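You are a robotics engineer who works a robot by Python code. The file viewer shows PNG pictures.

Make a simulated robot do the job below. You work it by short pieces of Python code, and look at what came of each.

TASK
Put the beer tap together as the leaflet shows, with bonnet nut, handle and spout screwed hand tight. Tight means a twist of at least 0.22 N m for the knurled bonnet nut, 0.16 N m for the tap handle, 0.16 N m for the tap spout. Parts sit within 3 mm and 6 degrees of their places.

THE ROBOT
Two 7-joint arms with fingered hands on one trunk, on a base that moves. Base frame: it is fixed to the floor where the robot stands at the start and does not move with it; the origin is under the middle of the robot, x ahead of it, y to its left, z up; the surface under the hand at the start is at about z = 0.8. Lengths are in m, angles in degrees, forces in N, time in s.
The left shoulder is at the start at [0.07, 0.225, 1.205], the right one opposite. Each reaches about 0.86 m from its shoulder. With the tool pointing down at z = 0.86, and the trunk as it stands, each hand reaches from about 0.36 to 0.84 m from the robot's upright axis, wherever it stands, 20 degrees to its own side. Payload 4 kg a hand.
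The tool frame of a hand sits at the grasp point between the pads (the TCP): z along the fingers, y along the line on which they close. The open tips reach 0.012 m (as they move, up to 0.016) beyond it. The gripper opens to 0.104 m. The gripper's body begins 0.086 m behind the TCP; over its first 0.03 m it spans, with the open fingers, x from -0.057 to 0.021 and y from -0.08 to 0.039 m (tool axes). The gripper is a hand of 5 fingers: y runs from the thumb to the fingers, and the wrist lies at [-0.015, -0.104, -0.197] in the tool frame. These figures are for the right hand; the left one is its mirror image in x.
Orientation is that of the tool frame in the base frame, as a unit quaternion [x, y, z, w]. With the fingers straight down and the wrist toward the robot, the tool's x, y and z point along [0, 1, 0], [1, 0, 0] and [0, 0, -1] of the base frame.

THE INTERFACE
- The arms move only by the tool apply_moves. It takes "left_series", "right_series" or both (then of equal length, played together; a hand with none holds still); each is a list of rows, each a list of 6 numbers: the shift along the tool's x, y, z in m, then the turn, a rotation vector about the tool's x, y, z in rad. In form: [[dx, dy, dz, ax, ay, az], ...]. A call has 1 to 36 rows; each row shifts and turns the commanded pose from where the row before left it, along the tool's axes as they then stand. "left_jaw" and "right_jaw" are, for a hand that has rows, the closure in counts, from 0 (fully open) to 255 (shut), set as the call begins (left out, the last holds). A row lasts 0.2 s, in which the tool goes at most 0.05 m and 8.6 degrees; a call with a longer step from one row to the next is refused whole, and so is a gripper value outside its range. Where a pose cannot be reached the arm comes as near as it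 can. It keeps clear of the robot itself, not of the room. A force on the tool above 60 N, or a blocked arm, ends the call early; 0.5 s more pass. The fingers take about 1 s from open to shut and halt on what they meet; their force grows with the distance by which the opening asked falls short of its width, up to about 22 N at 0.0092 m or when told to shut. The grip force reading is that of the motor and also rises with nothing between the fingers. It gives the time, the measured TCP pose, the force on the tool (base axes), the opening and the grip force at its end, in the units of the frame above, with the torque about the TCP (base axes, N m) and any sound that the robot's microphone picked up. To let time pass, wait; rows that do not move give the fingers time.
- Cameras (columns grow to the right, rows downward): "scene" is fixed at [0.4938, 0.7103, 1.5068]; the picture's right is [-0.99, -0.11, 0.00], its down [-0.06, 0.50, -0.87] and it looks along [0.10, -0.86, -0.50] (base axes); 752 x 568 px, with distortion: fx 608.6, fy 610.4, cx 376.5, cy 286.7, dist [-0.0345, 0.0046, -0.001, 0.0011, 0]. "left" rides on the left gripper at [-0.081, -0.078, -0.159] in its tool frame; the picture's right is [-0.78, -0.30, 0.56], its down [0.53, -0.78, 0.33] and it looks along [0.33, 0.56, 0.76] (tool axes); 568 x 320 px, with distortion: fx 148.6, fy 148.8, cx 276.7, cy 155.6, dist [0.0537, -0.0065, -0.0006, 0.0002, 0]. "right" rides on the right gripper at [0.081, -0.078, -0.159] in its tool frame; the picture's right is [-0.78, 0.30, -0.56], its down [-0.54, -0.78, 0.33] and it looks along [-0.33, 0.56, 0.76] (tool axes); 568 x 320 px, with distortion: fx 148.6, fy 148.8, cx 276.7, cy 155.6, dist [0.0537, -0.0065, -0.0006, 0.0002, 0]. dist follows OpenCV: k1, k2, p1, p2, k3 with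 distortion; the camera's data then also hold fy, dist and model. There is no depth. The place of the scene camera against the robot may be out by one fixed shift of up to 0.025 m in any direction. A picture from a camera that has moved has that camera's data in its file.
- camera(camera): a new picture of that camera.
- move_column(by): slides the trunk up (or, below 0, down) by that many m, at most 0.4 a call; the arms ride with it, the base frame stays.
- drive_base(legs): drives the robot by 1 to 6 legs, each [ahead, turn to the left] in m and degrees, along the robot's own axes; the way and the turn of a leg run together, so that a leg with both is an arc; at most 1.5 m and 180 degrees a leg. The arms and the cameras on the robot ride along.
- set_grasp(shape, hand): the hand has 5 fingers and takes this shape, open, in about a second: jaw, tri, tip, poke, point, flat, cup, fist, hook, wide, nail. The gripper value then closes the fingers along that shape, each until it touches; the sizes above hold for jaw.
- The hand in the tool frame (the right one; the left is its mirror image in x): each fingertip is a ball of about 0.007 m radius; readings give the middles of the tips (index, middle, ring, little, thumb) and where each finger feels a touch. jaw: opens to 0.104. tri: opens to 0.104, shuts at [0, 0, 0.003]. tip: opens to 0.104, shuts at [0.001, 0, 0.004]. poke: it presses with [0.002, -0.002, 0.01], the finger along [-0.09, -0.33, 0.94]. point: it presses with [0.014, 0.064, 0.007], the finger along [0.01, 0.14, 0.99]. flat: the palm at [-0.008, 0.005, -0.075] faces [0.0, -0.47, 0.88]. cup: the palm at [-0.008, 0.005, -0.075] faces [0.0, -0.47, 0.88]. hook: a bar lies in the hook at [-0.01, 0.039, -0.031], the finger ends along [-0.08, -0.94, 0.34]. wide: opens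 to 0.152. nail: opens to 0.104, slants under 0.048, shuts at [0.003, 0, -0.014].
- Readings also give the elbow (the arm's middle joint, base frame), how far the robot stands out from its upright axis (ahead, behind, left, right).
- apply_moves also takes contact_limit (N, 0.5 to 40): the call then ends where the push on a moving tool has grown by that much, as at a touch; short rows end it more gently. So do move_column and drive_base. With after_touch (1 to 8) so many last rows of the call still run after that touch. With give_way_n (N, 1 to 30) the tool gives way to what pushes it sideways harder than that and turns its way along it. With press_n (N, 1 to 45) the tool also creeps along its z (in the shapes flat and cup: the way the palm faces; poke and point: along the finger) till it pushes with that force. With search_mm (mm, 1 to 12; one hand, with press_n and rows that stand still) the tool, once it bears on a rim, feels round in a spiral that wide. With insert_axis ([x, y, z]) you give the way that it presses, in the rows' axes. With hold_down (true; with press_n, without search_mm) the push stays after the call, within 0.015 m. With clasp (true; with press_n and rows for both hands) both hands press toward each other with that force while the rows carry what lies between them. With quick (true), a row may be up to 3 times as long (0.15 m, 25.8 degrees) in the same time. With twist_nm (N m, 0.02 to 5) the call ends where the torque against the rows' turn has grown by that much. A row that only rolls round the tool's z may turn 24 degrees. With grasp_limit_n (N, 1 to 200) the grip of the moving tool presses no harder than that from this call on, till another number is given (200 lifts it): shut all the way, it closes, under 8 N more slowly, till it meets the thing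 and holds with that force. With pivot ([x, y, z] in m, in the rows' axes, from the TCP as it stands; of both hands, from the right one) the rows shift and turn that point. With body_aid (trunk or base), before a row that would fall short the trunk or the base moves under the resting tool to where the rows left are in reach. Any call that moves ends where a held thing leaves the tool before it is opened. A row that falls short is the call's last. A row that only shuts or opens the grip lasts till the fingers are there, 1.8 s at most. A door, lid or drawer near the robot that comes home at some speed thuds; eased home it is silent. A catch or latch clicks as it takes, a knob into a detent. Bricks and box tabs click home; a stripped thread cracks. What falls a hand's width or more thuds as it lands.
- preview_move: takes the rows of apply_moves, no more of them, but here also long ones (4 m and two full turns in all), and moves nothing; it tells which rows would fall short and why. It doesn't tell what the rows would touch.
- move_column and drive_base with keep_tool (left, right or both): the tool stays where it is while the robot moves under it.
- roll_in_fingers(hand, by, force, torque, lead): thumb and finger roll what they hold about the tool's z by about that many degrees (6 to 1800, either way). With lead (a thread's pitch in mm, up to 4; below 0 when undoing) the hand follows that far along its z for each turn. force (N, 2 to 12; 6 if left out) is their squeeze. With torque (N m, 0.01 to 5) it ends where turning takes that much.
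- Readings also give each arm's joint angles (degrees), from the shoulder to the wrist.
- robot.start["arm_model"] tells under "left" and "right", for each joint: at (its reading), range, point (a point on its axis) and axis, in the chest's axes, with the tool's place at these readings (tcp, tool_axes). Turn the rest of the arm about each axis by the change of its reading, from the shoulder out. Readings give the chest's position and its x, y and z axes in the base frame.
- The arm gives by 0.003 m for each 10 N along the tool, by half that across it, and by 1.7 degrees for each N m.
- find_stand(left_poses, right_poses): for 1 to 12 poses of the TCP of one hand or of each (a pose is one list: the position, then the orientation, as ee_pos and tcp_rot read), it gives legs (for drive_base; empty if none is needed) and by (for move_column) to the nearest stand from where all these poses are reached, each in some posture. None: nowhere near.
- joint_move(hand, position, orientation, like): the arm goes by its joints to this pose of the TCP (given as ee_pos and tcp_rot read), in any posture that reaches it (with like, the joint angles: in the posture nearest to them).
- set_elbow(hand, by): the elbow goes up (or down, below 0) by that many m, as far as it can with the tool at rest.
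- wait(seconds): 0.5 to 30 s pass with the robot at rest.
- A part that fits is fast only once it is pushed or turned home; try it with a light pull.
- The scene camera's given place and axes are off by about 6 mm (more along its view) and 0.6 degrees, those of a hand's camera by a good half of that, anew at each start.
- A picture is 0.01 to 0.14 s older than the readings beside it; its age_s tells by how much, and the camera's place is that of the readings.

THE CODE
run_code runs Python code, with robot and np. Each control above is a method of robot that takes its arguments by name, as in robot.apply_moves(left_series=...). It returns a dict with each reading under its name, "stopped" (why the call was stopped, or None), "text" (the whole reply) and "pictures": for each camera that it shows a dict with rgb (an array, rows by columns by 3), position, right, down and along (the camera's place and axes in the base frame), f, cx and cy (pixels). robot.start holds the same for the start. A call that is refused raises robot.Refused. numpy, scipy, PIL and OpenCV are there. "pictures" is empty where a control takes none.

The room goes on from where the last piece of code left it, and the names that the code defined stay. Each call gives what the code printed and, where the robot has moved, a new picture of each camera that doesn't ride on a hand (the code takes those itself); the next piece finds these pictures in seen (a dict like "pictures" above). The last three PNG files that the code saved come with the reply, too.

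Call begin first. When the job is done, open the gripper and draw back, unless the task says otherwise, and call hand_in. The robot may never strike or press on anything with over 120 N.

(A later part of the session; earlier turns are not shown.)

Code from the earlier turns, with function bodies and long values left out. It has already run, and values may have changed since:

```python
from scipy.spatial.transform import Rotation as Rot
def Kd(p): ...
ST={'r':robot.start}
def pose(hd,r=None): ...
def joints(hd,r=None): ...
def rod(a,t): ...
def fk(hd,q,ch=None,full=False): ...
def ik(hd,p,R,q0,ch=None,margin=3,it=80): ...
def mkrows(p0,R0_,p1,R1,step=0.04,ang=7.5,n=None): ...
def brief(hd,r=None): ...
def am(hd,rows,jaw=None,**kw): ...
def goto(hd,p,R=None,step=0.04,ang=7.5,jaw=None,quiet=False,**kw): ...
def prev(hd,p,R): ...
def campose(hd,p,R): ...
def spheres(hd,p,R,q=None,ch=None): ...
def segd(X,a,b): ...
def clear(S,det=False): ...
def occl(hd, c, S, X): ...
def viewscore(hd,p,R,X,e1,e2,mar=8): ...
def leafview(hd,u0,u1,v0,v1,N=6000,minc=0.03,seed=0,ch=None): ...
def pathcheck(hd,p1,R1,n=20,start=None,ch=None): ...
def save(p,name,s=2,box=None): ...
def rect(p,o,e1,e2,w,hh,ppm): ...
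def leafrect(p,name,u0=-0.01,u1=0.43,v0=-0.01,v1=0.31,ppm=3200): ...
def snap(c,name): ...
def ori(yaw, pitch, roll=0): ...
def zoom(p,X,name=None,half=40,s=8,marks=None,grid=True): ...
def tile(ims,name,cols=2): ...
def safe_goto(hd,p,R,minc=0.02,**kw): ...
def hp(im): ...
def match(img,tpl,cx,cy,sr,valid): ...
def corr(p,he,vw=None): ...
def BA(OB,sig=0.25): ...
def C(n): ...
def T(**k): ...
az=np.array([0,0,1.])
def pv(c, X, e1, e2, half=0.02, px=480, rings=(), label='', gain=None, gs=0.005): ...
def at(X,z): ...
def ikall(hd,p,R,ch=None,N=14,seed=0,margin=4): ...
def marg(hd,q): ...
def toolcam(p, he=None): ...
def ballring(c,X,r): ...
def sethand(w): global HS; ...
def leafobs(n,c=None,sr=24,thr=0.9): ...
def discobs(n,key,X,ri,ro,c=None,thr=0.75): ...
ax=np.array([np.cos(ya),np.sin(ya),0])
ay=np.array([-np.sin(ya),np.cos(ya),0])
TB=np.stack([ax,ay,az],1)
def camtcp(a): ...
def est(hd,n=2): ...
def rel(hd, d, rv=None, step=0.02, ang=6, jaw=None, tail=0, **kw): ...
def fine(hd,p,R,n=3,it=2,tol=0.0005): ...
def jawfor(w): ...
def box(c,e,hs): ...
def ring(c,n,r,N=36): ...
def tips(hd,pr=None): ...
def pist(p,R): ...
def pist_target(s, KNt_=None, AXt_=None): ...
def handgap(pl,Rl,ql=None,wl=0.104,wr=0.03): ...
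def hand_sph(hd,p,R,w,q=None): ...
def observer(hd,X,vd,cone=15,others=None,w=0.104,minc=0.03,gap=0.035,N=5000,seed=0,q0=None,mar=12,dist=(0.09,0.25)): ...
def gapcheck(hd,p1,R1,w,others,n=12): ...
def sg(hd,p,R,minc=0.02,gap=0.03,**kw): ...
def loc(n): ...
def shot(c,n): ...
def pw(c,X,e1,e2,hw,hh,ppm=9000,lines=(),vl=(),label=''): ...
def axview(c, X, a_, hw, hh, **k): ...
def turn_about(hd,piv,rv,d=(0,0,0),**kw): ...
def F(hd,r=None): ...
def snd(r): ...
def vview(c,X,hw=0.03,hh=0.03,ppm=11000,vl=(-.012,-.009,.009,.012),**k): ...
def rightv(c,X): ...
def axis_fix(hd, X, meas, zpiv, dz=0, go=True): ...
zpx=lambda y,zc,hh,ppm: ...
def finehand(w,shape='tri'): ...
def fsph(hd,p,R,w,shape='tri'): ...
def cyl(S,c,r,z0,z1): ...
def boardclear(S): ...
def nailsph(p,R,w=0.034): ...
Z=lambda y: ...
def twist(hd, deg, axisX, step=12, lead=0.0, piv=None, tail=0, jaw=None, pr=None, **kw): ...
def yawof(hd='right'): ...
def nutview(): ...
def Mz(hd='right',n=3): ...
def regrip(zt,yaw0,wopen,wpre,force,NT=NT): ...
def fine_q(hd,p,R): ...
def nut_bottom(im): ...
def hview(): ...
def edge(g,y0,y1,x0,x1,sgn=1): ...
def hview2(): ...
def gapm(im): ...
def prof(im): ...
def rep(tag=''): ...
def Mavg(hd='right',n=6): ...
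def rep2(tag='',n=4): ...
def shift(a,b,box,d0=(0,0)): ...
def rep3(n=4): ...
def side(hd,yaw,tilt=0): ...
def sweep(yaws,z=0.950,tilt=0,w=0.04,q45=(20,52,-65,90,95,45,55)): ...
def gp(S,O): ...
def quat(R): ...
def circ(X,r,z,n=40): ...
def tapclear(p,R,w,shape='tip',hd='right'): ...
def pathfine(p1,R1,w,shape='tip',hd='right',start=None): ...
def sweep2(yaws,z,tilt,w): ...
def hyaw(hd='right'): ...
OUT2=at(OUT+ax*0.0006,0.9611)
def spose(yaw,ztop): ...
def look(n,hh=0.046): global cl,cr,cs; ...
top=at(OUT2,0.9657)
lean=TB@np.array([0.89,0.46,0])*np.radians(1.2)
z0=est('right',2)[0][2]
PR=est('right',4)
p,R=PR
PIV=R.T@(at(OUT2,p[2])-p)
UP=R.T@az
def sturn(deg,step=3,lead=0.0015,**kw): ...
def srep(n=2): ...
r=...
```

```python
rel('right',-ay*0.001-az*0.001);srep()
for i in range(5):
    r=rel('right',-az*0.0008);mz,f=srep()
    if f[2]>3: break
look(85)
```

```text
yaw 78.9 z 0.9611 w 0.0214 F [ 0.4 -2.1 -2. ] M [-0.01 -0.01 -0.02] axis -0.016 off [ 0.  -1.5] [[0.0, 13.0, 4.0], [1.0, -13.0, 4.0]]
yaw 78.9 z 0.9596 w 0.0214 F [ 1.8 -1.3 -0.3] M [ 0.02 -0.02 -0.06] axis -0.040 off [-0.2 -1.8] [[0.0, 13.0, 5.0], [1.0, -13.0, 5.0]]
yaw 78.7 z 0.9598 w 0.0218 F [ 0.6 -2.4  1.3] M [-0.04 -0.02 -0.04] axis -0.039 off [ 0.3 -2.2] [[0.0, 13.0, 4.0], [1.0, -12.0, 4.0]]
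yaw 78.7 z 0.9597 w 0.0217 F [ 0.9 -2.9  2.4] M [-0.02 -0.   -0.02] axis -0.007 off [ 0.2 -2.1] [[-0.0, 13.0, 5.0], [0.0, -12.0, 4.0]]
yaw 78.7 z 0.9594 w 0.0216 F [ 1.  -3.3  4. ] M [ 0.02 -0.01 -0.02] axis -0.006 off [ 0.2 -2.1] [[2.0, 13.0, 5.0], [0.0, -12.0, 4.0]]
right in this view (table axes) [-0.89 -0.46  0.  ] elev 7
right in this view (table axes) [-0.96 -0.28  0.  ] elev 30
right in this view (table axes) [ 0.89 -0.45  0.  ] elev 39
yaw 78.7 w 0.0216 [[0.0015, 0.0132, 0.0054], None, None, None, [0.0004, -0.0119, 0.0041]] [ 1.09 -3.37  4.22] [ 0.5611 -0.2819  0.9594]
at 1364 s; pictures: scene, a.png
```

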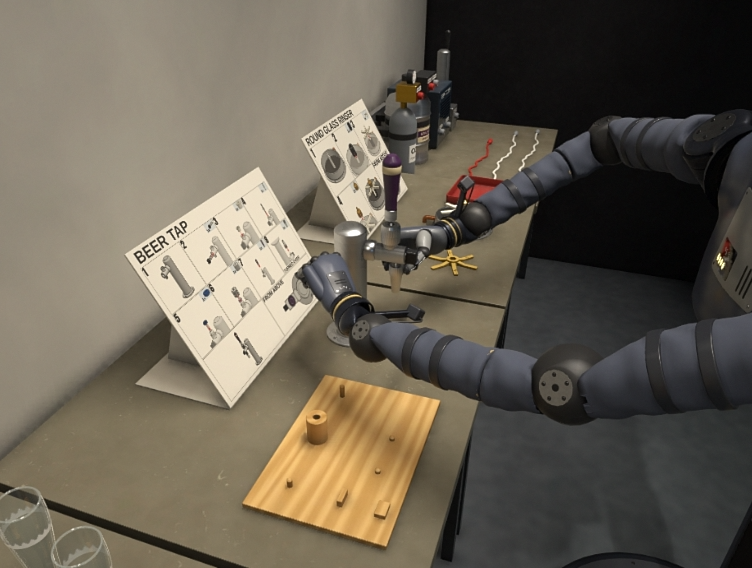

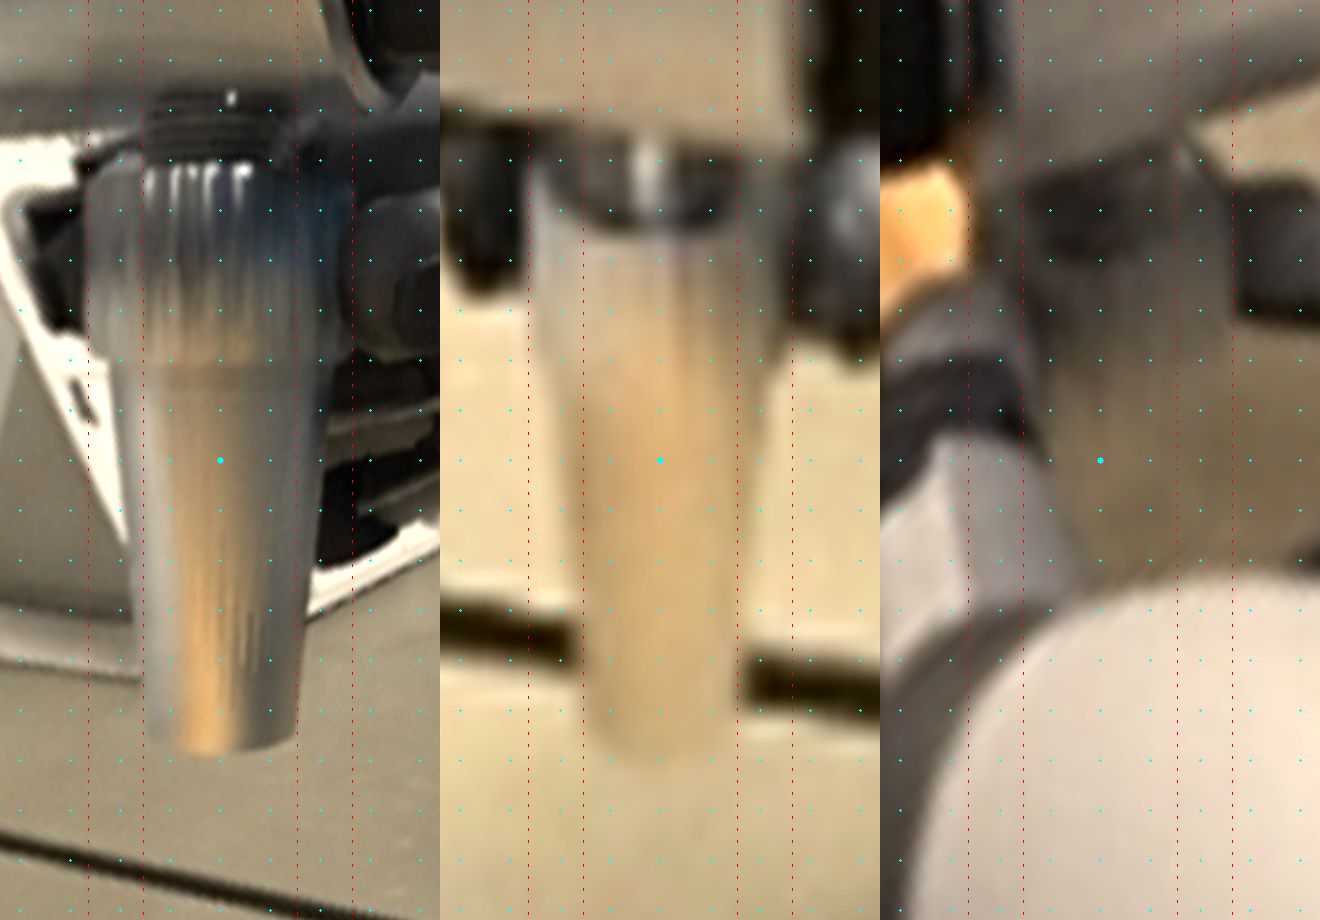

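```python
for i in range(4):
    f=Mavg('right',2)[1]
    if np.linalg.norm(f[:2])<1.0: break
    rel('right',np.r_[f[:2]*0.00045,0]);mz,f=srep()
look(86)
```

```text
yaw 78.8 z 0.9595 w 0.0219 F [ 0.3 -1.2  3.9] M [ 0.03  0.   -0.02] axis -0.022 off [ 0.3 -2.3] [[1.0, 14.0, 5.0], [1.0, -13.0, 4.0]]
right in this view (table axes) [-0.89 -0.46  0.  ] elev 7
right in this view (table axes) [-0.96 -0.28  0.  ] elev 30
right in this view (table axes) [ 0.89 -0.45  0.  ] elev 39
yaw 78.8 w 0.0219 [[0.0008, 0.013, 0.005], None, None, None, [0.0005, -0.012, 0.0042]] [ 0.04 -0.65  3.84] [ 0.5611 -0.2821  0.9595]
at 1368 s; pictures: scene, a.png
```

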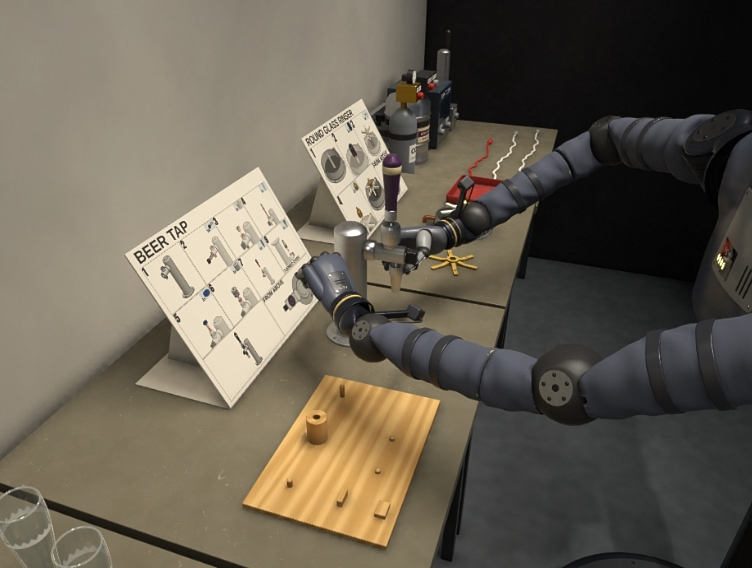

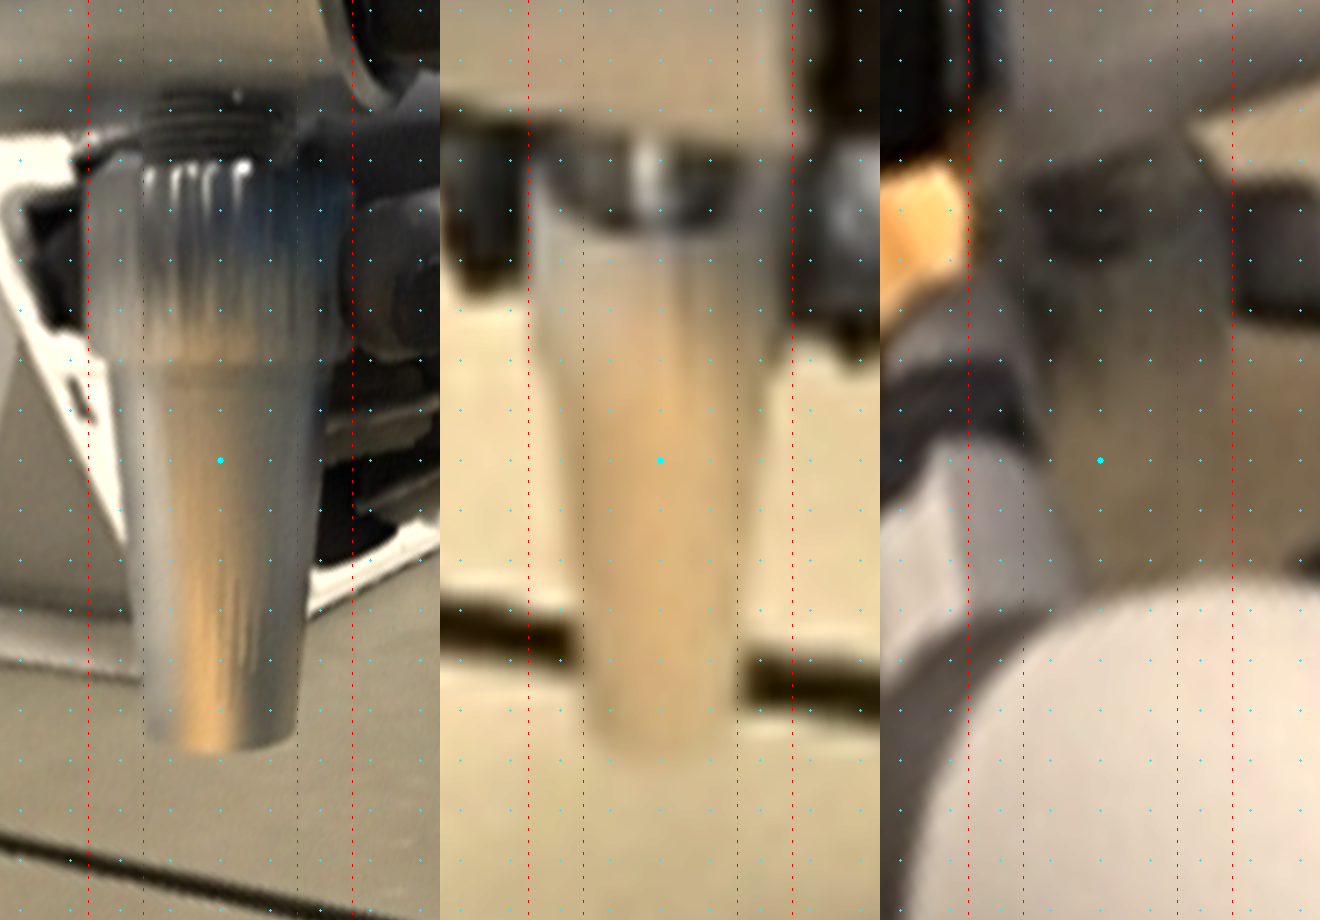

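```python
PIV=np.array([0,0,0.004]);UP=np.array([1.,0,0])
def gpose(yaw,z):
    R=side('right',yaw,0);return at(OUT2,z)-R@PIV,R
for z in(0.9575,0.9635):
    for w in(0.024,0.042): print(z,w,[(y,)+tuple(float(tapclear(*gpose(y,z),w)[k]) for k in('body','knob','tower')) for y in(-5,15,35,55,70,82)])
rel('right',az*0.0018);srep()
am('right',[[0]*6]*4,jaw=jawfor(0.041));print(snd(ST['r']),ST['r'].get('right_touch'),F('right'))
p,R=gpose(76,0.9575);print(pathfine(p,R,0.042))
r=goto('right',p,R,step=0.003,ang=3,contact_limit=3)
look(87)
```

```text
0.9575 0.024 [(-5, 14.5, 19.7, 50.9), (15, 12.3, 13.1, 44.3), (35, 10.0, 10.9, 38.4), (55, 9.0, 11.5, 33.7), (70, 9.2, 13.2, 26.9), (82, 8.4, 14.1, 21.3)]
0.9575 0.042 [(-5, 19.7, 23.2, 52.1), (15, 16.6, 15.8, 42.4), (35, 13.3, 12.4, 33.3), (55, 11.6, 11.5, 26.3), (70, 9.9, 13.1, 20.1), (82, 8.2, 14.2, 14.7)]
0.9635 0.024 [(-5, 9.4, 15.3, 50.9), (15, 7.2, 7.7, 44.3), (35, 4.4, 5.0, 38.4), (55, 3.1, 5.8, 33.7), (70, 3.4, 7.3, 26.9), (82, 2.6, 8.1, 21.3)]
0.9635 0.042 [(-5, 15.3, 17.3, 52.1), (15, 12.0, 10.8, 42.4), (35, 8.3, 6.8, 33.3), (55, 6.1, 5.7, 26.3), (70, 4.2, 7.1, 20.1), (82, 2.4, 8.2, 14.7)]
yaw 78.7 z 0.9599 w 0.0219 F [ 0.2 -0.3  2.4] M [ 0.03  0.02 -0.02] axis -0.018 off [-0.3 -4.4] [[-1.0, 13.0, 5.0], [0.0, -12.0, 4.0]]
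[] None [ 0.11 -0.24  0.69]
{'tower': 17.1, 'body': 6.3, 'knob': 13.6, 'table': 82.0}
right t 1372.3 pos [ 0.5625 -0.2777  0.9576] F [0.0, -0.1, 1.0] M [0.0, -0.02, 0.0] w 0.0423 gf 0.1 q [39.8, 68.6, -73.9, 88.2, 41.7, 34.9, 115.7] stop None
   err mm [0.3036 0.3296 0.1   ] deg 0.26
right in this view (table axes) [-0.89 -0.46  0.  ] elev 7
right in this view (table axes) [-0.96 -0.28  0.  ] elev 30
right in this view (table axes) [ 0.9  -0.44  0.  ] elev 29
yaw 75.8 w 0.0423 None [ 0.02 -0.1   1.  ] [ 0.5625 -0.2777  0.9576]
at 1372 s; pictures: scene, a.png
```

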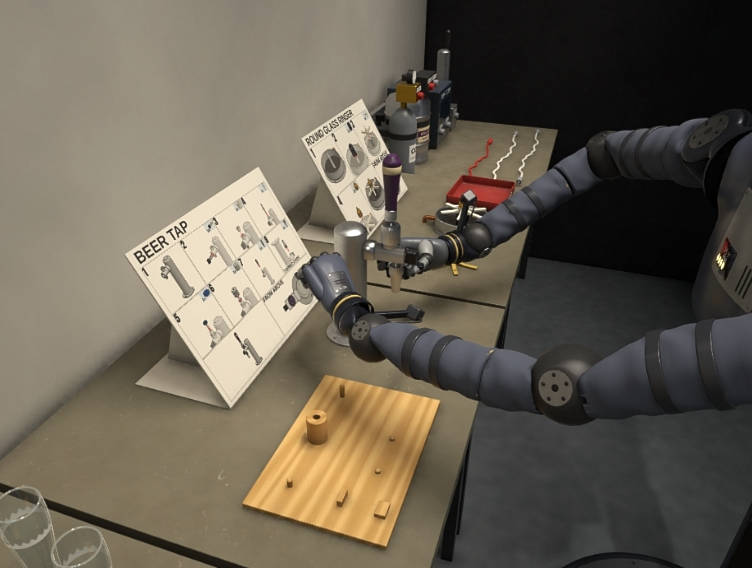

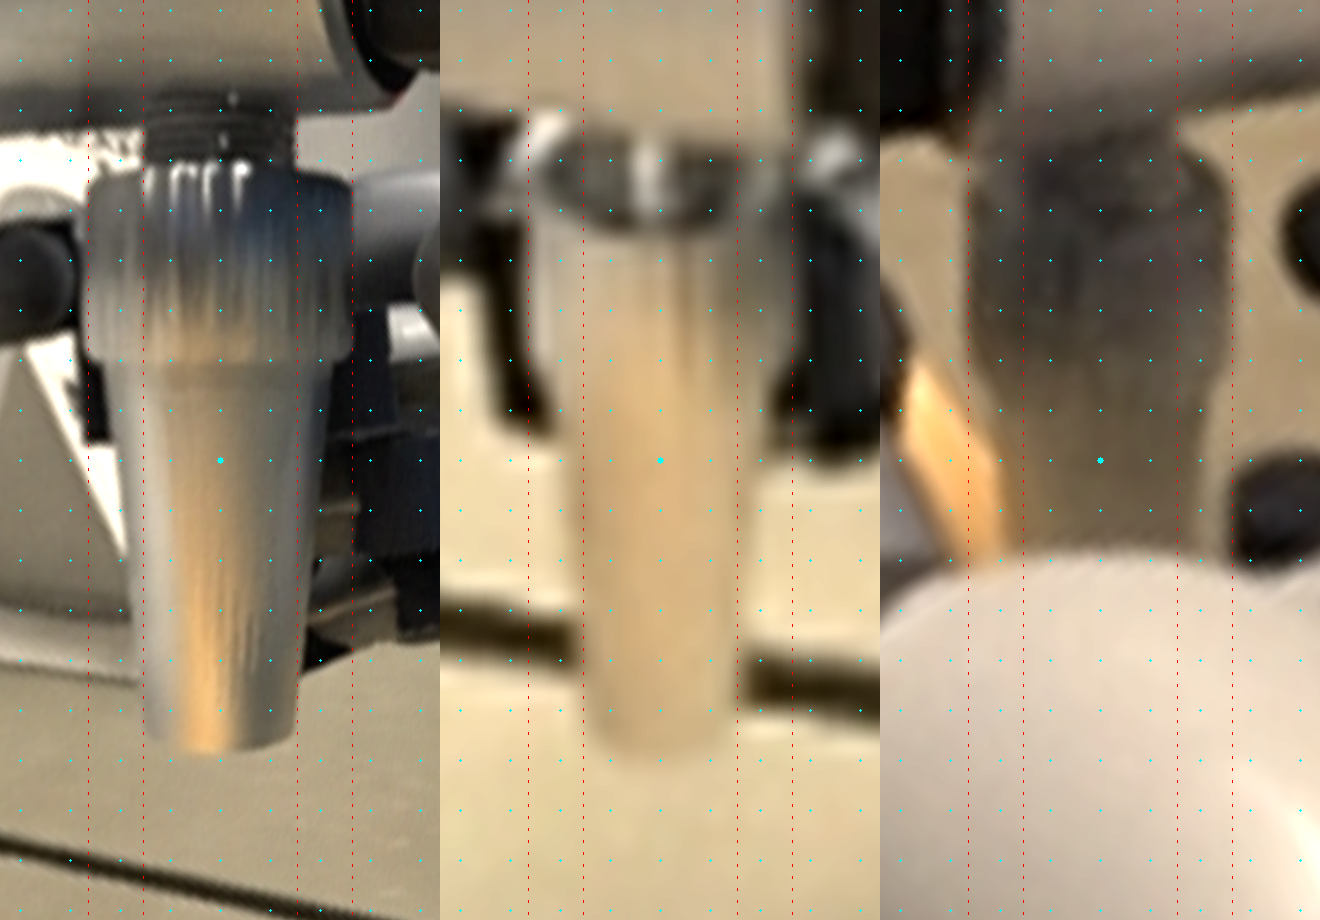

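```python
TOT=78.
def sregrip(y0,force=10):
    am('right',[[0]*6]*3,jaw=jawfor(0.041))
    z=0.9557+min(TOT,1440)/360*0.0015
    d=y0-hyaw()
    r=sturn(d,step=7,lead=0,contact_limit=4)
    if r['stopped']: print('return stopped',snd(r));return False
    p,R=gpose(y0,z);r=goto('right',p,R,step=0.004,quiet=True,contact_limit=4)
    if r['stopped']: print('goto stopped',snd(r));return False
    for k in range(2):
        p0,R0_=est('right',2);d=p-p0
        if np.linalg.norm(d)<0.0009: break
        rel('right',d*0.8,Rot.from_matrix(R@R0_.T).as_rotvec())
    am('right',[[0]*6]*2,jaw=jawfor(0.032))
    r=am('right',[[0]*6]*6,jaw=255,grasp_limit_n=force)
    t=r.get('right_touch')
    if not t or t[0] is None or t[4] is None or not 0.019<r['right_grip_width']<0.027: print('odd grip',t,r['right_grip_width']);return False
    return True
def stroke(y0=0,deg=78,lim=0.09,force=10):
    global TOT
    if not sregrip(y0,force): return False
    f0=F('right');a=hyaw()
    r=sturn(deg,step=6,twist_nm=lim);TOT+=hyaw()-a
    print('TOT %.0f'%TOT,'F0',f0,snd(r),end=' ');mz,f=srep()
    return not r['stopped'] and np.linalg.norm(f)<7 and abs(mz)<lim
for i in range(2):
    if not stroke(): break
look(88)
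```

```text
TOT 156 F0 [-0.13  0.05 -0.13] [] yaw 77.4 z 0.9551 w 0.0192 F [2.1 0.5 0.1] M [ 0.01  0.02 -0.02] axis -0.007 off [ 0.6 -2. ] [[0.0, 13.0, 4.0], [-0.0, -13.0, 2.0]]
TOT 234 F0 [-0.46 -0.74  0.02] [] yaw 77.9 z 0.9557 w 0.02 F [2.1 0.1 0.7] M [ 0.    0.01 -0.  ] axis 0.003 off [-0.1  0. ] [[1.0, 13.0, 3.0], [-0.0, -14.0, 4.0]]
right in this view (table axes) [-0.89 -0.46  0.  ] elev 6
right in this view (table axes) [-0.96 -0.28  0.  ] elev 30
right in this view (table axes) [ 0.91 -0.4   0.  ] elev 29
yaw 77.9 w 0.02 [[0.0011, 0.0134, 0.0034], None, None, None, [-0.0005, -0.0144, 0.0038]] [ 1.8  -0.03  0.93] [ 0.5622 -0.278   0.9557]
at 1402 s; pictures: scene, a.png
```

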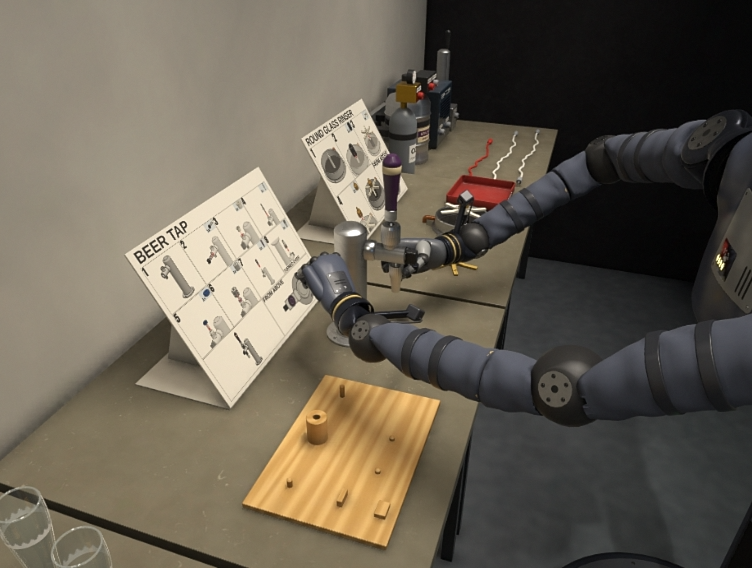

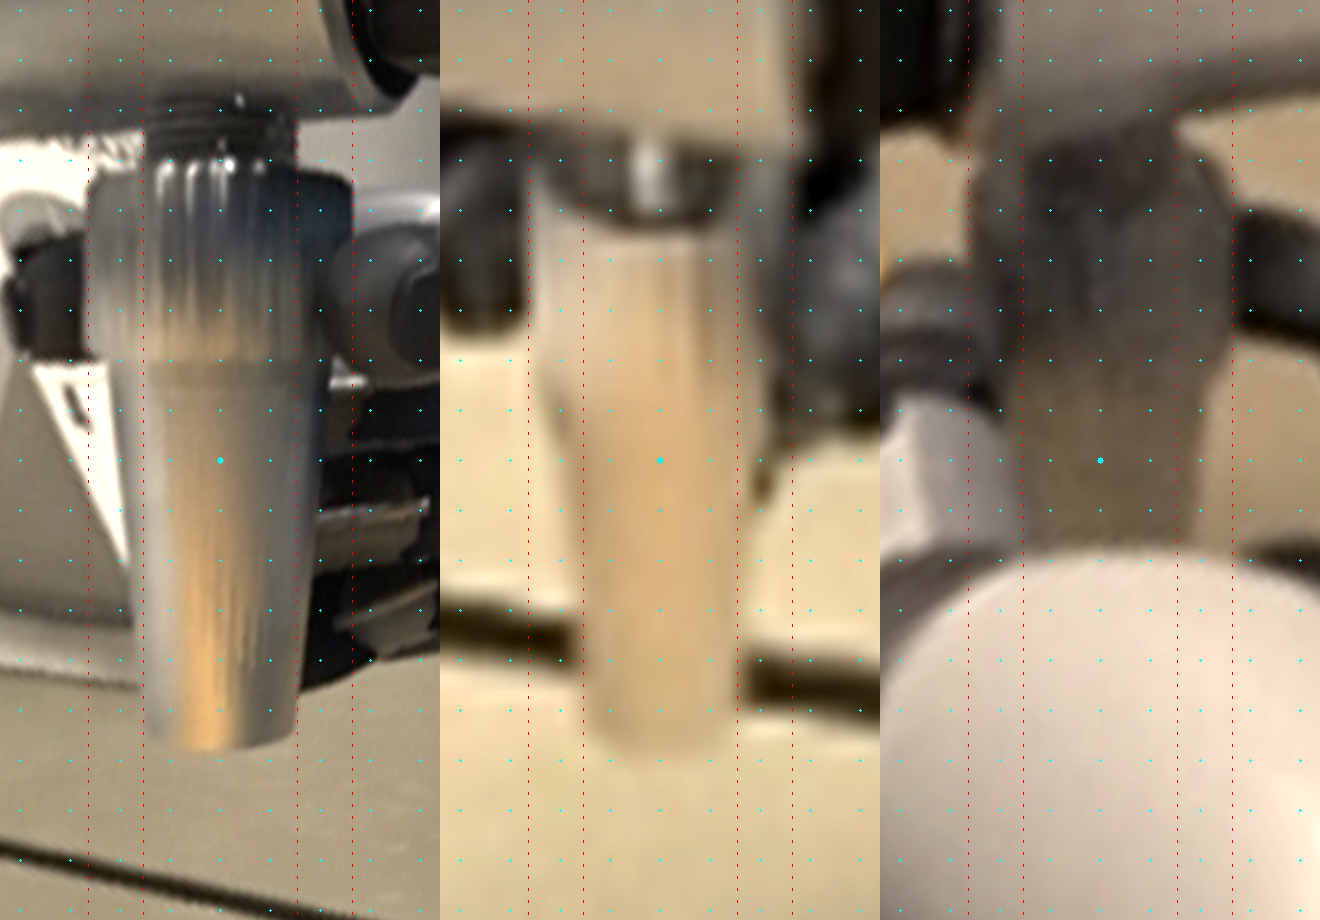

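```python
import io,contextlib
def sheight(n='Lt'):
    c=shot('left',n)
    with contextlib.redirect_stdout(io.StringIO()): g=vview(c,at(OUT2,0.94),hw=0.022,hh=0.046,ppm=10000,vl=())
    g=g.astype(float);b=g[:,:,0]-g[:,:,2]*0   # bottom edge: bright streak against the table
    return edge(g,670,790,185,215,-1),edge(g,110,150,25,60,1)
print(sheight())
am_ok=True
for i in range(6):
    if not stroke(): break
    print('   bottom, body',sheight())
look(89)
```

```text
(749.1, 140.0)
TOT 311 F0 [0.05 0.69 0.12] [] yaw 77.9 z 0.9556 w 0.0204 F [ 0.1  0.4 -0.2] M [-0.    0.   -0.06] axis -0.055 off [-0.7  0.9] [[1.0, 13.0, 5.0], [1.0, -13.0, 2.0]]
   bottom, body (746.0, 139.9)
TOT 389 F0 [0.04 0.19 0.06] [] yaw 78.2 z 0.9559 w 0.0218 F [0.4 0.8 0.6] M [ 0.02 -0.   -0.  ] axis -0.002 off [ 1.4 -0.4] [[-0.0, 12.0, 4.0], [0.0, -13.0, 3.0]]
   bottom, body (742.4, 139.5)
TOT 448 F0 [-0.44 -0.41  0.19] ['stopped in row 12 (right hand): the torque grew by the amount asked; the commanded pose is now the measured one'] yaw 59.1 z 0.9573 w 0.0222 F [-1.2 -3.7  1.5] M [-0.    0.    0.02] axis 0.016 off [-0.6 -1.2] [[-0.0, 11.0, 4.0], [-0.0, -14.0, 6.0]]
right in this view (table axes) [-0.89 -0.46  0.  ] elev 7
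right in this view (table axes) [-0.96 -0.28  0.  ] elev 30
right in this view (table axes) [ 0.74 -0.67  0.  ] elev 29
yaw 59.1 w 0.0222 [[-0.0003, 0.0113, 0.0044], None, None, None, [-0.0005, -0.0135, 0.006]] [-1.02 -3.4   1.57] [ 0.5603 -0.2786  0.9573]
at 1447 s; pictures: scene, a.png
```

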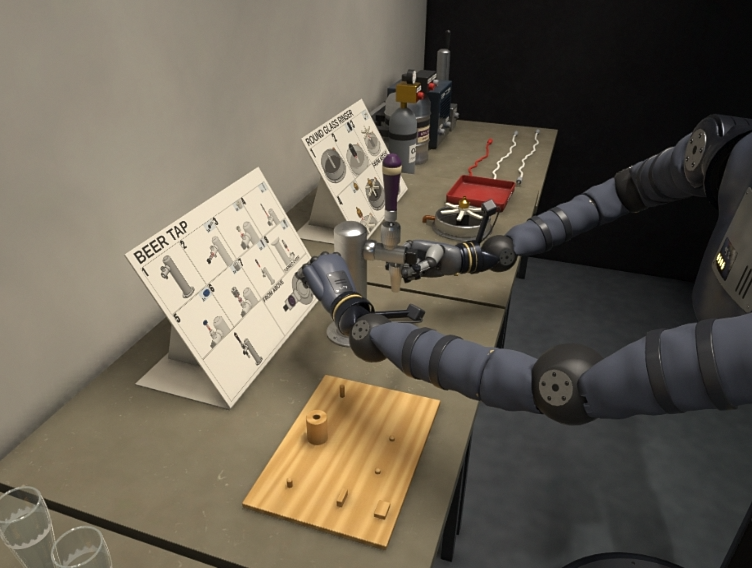

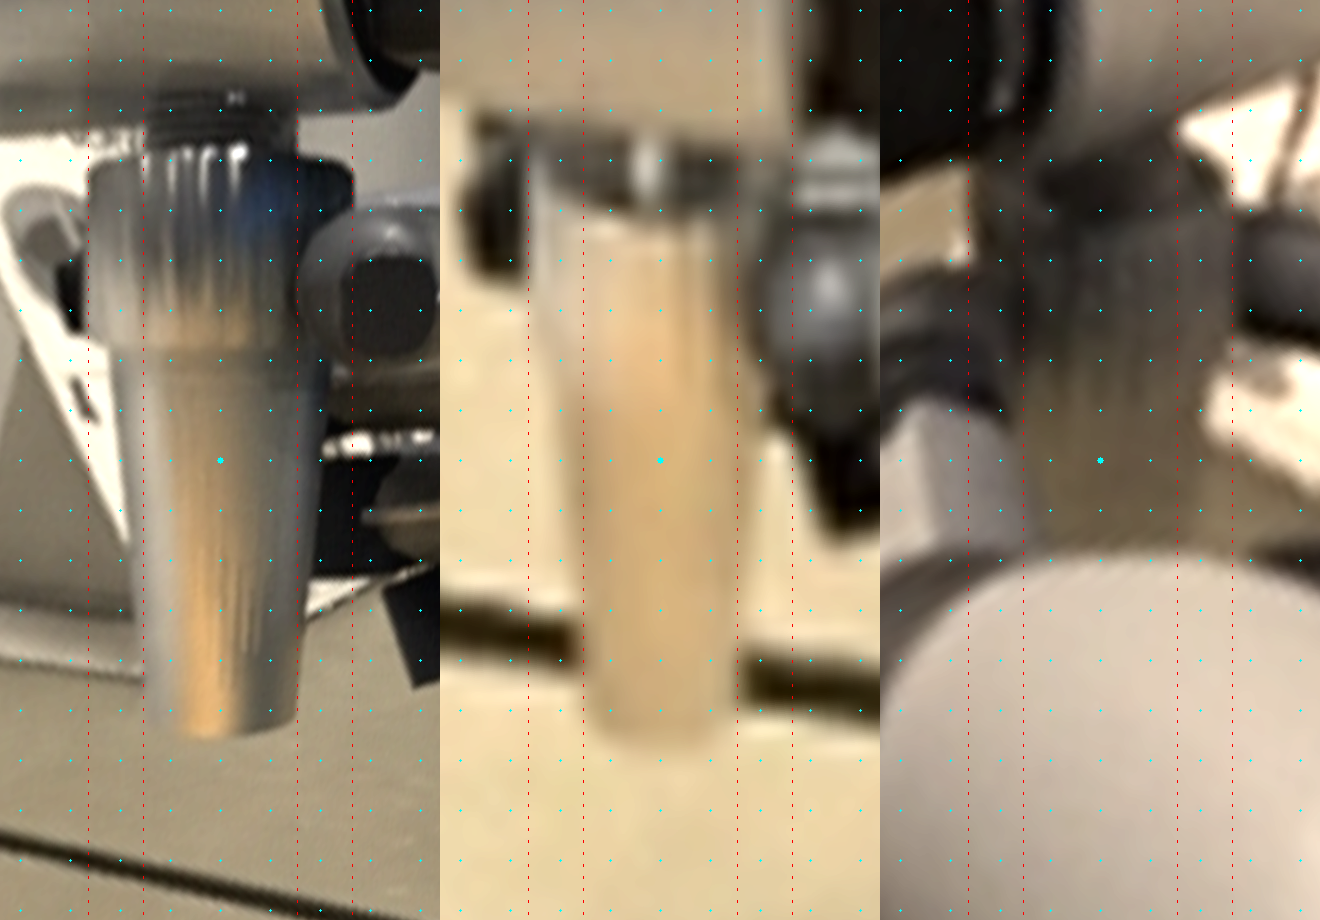

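```python
print(joints('right'),ST['r']['right_elbow'])
def stroke(y0=0,deg=78,lim=0.12,force=10,step=4):
    global TOT
    if not sregrip(y0,force): return False
    f0=F('right');a=hyaw()
    r=sturn(deg,step=step,twist_nm=lim);TOT+=hyaw()-a
    print('TOT %.0f'%TOT,'F0',f0,'STOP' if r['stopped'] else '',[l for l in snd(r) if not l.startswith('stopped')],'q',joints('right').round(),end=' ');mz,f=srep()
    return np.linalg.norm(f)<7 and abs(mz)<0.07
for i in range(6):
    if not stroke(): break
    print('   bottom, body',sheight())
look(90)
```

```text
[  5.2  61.6 -33.2 101.2  70.3  18.2  75.8] [0.103, -0.5087, 1.0478]
TOT 526 F0 [-0.9  -0.37  0.25]  [] q [  4.  35.   3.  86. 122. -45.   3.] yaw 77.5 z 0.9582 w 0.0231 F [ 1.9  0.  -0.2] M [ 0.   -0.01 -0.05] axis -0.042 off [ 0.4 -0.5] [[1.0, 13.0, 2.0], [0.0, -13.0, 3.0]]
   bottom, body (730.5, 134.3)
TOT 604 F0 [ 0.35 -0.1   0.11]  [] q [  5.  32.   5.  86. 118. -48.   5.] yaw 78.0 z 0.9574 w 0.0205 F [-0.4  2.   0.6] M [ 0.    0.   -0.04] axis -0.035 off [0.6 0.2] [[-0.0, 12.0, 4.0], [0.0, -14.0, 3.0]]
   bottom, body (726.8, 132.3)
TOT 682 F0 [-0.88  1.36  0.07]  [] q [  4.  34.   4.  86. 120. -46.   5.] yaw 78.0 z 0.9577 w 0.0252 F [-0.3  0.1  0.5] M [-0.02 -0.02 -0.01] axis -0.011 off [-0.4 -1.1] [[0.0, 14.0, 2.0], [0.0, -13.0, 4.0]]
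   bottom, body (725.3, 133.4)
TOT 760 F0 [0.2  0.62 0.06]  [] q [  4.  34.   4.  86. 120. -47.   5.] yaw 78.0 z 0.9590 w 0.0186 F [1.9 2.  1.4] M [ 0.02  0.   -0.04] axis -0.031 off [ 0.3 -0.5] [[0.0, 13.0, 4.0], [0.0, -14.0, 3.0]]
   bottom, body (720.2, 133.6)
TOT 839 F0 [-0.49 -0.26 -0.07]  [] q [  4.  36.   2.  87. 123. -44.   3.] yaw 77.8 z 0.9597 w 0.0225 F [2.6 0.4 1. ] M [ 0.02 -0.01 -0.06] axis -0.041 off [-0.2 -1.3] [[-0.0, 13.0, 4.0], [-0.0, -14.0, 3.0]]
   bottom, body (718.1, 134.2)
TOT 917 F0 [ 0.41 -0.04  0.28]  [] q [  4.  32.   6.  87. 117. -48.   6.] yaw 77.8 z 0.9591 w 0.0213 F [ 0.1 -0.7  0.6] M [-0.    0.   -0.02] axis -0.020 off [-0.3  0.5] [[0.0, 13.0, 4.0], [0.0, -12.0, 2.0]]
   bottom, body (714.8, 133.2)
right in this view (table axes) [-0.89 -0.46  0.  ] elev 7
right in this view (table axes) [-0.96 -0.28  0.  ] elev 30
right in this view (table axes) [ 0.91 -0.41  0.  ] elev 30
yaw 77.8 w 0.0213 [[0.0, 0.0128, 0.0045], None, None, None, [0.0, -0.0125, 0.0017]] [-0.07 -0.77  0.64] [ 0.5621 -0.2775  0.9591]
at 1544 s; pictures: scene, a.png
```

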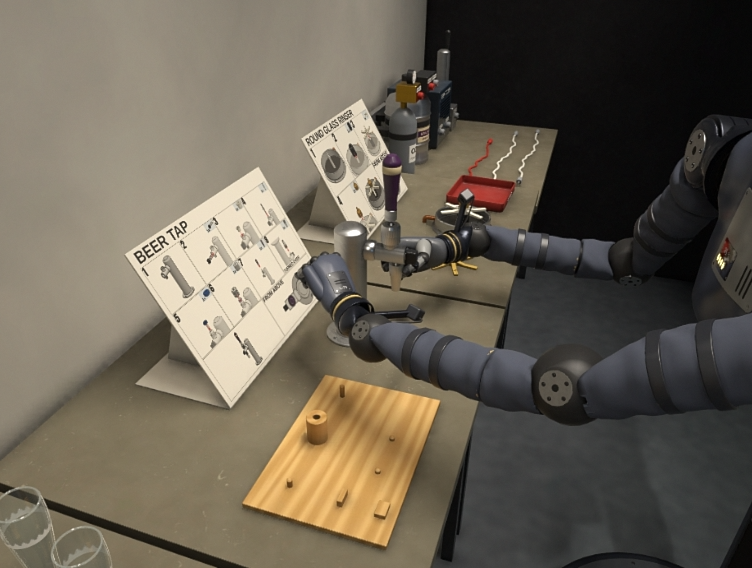

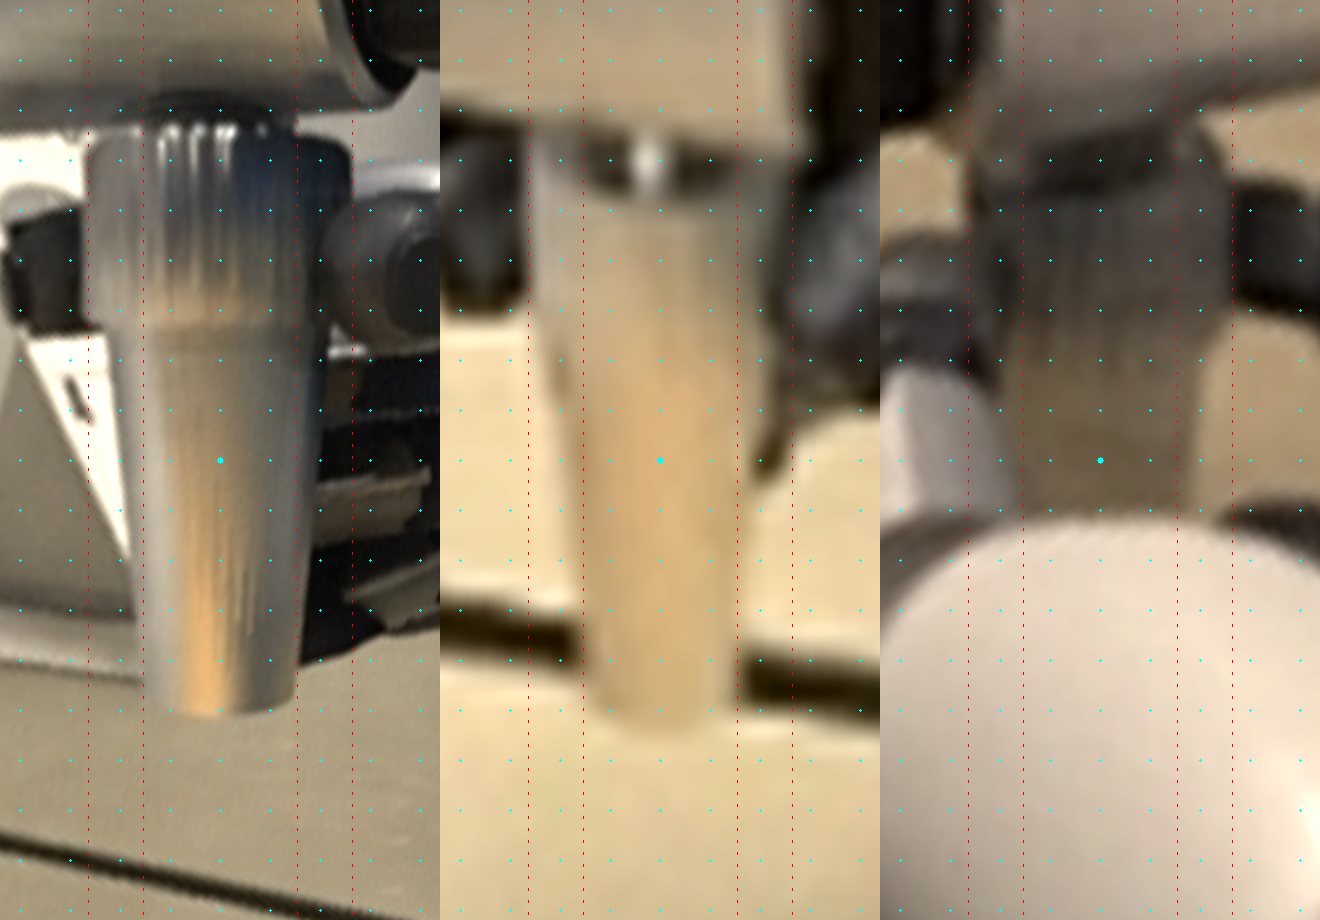

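```python
for i in range(7):
    if not stroke(lim=0.11): break
    print('   bottom, body',sheight())
look(91)
```

```text
TOT 994 F0 [ 0.6  -0.03  0.22]  [] q [ 34.  67. -65.  86.  32.  35. 124.] yaw 77.8 z 0.9595 w 0.0214 F [0.3 0.4 0.4] M [ 0.02 -0.02  0.01] axis 0.011 off [-0.6  0.4] [[0.0, 13.0, 4.0], [0.0, -13.0, 3.0]]
   bottom, body (712.2, 133.6)
TOT 1072 F0 [-0.1   0.69  0.16]  [] q [ 35.  67. -66.  86.  31.  35. 124.] yaw 78.0 z 0.9606 w 0.0225 F [ 0.1  0.2 -0. ] M [-0.02  0.   -0.04] axis -0.035 off [-0.2  0.1] [[1.0, 13.0, 4.0], [1.0, -13.0, 2.0]]
   bottom, body (708.2, 133.6)
TOT 1127 F0 [ 0.25  0.1  -0.13] STOP [] q [ -2.  54. -22. 104.  81.  13.  58.] yaw 54.4 z 0.9597 w 0.0189 F [-0.5  0.4  0. ] M [ 0.   -0.02 -0.06] axis -0.057 off [ 1.7 -0.9] [[-0.0, 12.0, 4.0], [1.0, -15.0, 3.0]]
   bottom, body (706.7, 133.8)
TOT 1142 F0 [ 0.03 -0.22 -0.17] STOP [] q [ -1.  33. -27. 114. 122.  57.  -6.] yaw 15.3 z 0.9606 w 0.0226 F [-1.7 -2.1  0.4] M [ 0.01  0.01 -0.06] axis -0.058 off [-2.5 -1.7] [[1.0, 13.0, 6.0], [0.0, -14.0, 4.0]]
   bottom, body (706.0, 132.7)
TOT 1148 F0 [ 0.52 -0.27  0.13] STOP [] q [  1.  25. -28. 112. 117.  66. -11.] yaw 5.5 z 0.9602 w 0.0195 F [ 0.1 -1.2  0.8] M [ 0.03  0.   -0.08] axis -0.072 off [ 1.3 -1.5] [[0.0, 12.0, 4.0], [0.0, -16.0, 3.0]]
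right in this view (table axes) [-0.89 -0.46  0.  ] elev 7
right in this view (table axes) [-0.96 -0.28  0.  ] elev 30
right in this view (table axes) [-0.11 -0.99  0.  ] elev 30
yaw 5.5 w 0.0195 [[0.0, 0.0121, 0.0041], None, None, None, [0.0002, -0.0159, 0.0029]] [ 0.1  -1.43  0.87] [ 0.5601 -0.2763  0.9602]
at 1615 s; pictures: scene, a.png
```

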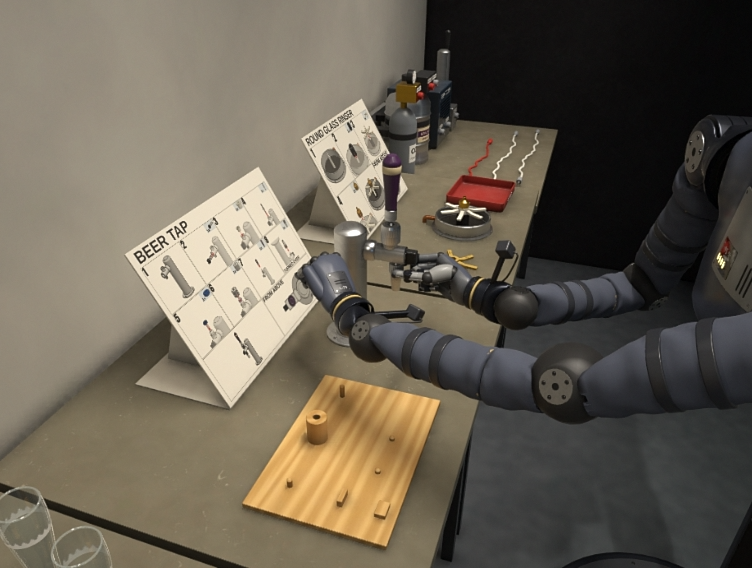

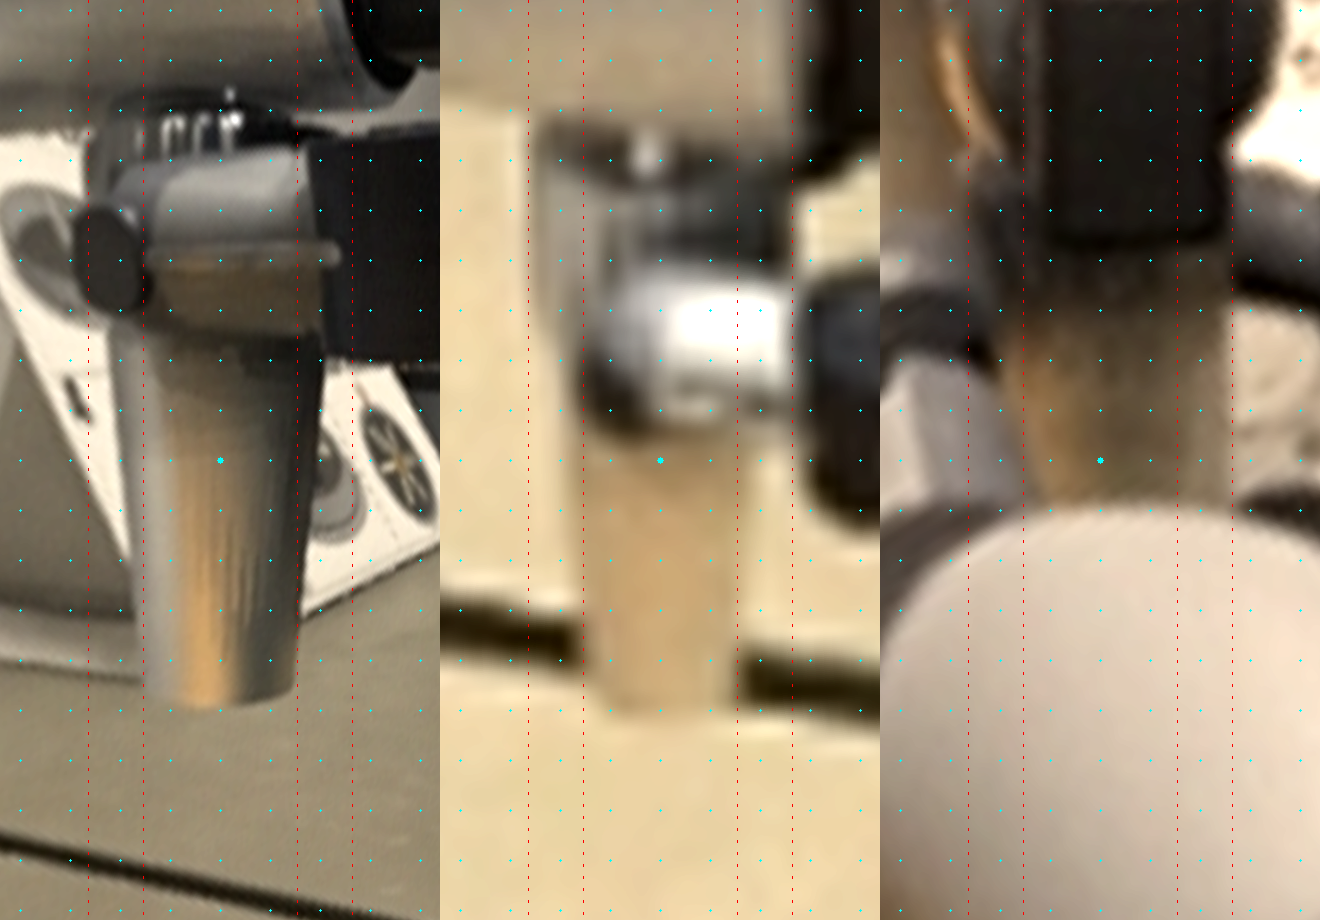

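```python
if sregrip(0,200):
    srep(4)
    for i in range(13):
        a=hyaw();r=sturn(5,step=2.5,twist_nm=0.32);TOT+=hyaw()-a;print(snd(r),end=' ');mz,f=srep(4)
        if abs(mz)>0.25 or np.linalg.norm(f)>8 or r['stopped']: break
print(TOT,sheight())
look(92)
```

```text
odd grip [[0.0008, 0.0115, 0.0036], None, None, None, [0.0004, -0.0146, 0.0038]] 0.0175
1147.94545823045 (705.2, 133.1)
right in this view (table axes) [-0.89 -0.46  0.  ] elev 7
right in this view (table axes) [-0.96 -0.28  0.  ] elev 30
right in this view (table axes) [-0.21 -0.98  0.  ] elev 30
yaw -0.2 w 0.0175 [[0.0008, 0.0115, 0.0036], None, None, None, [0.0004, -0.0146, 0.0038]] [ 0.52 -0.07  0.21] [ 0.5587 -0.2751  0.9593]
at 1623 s; pictures: scene, a.png
```

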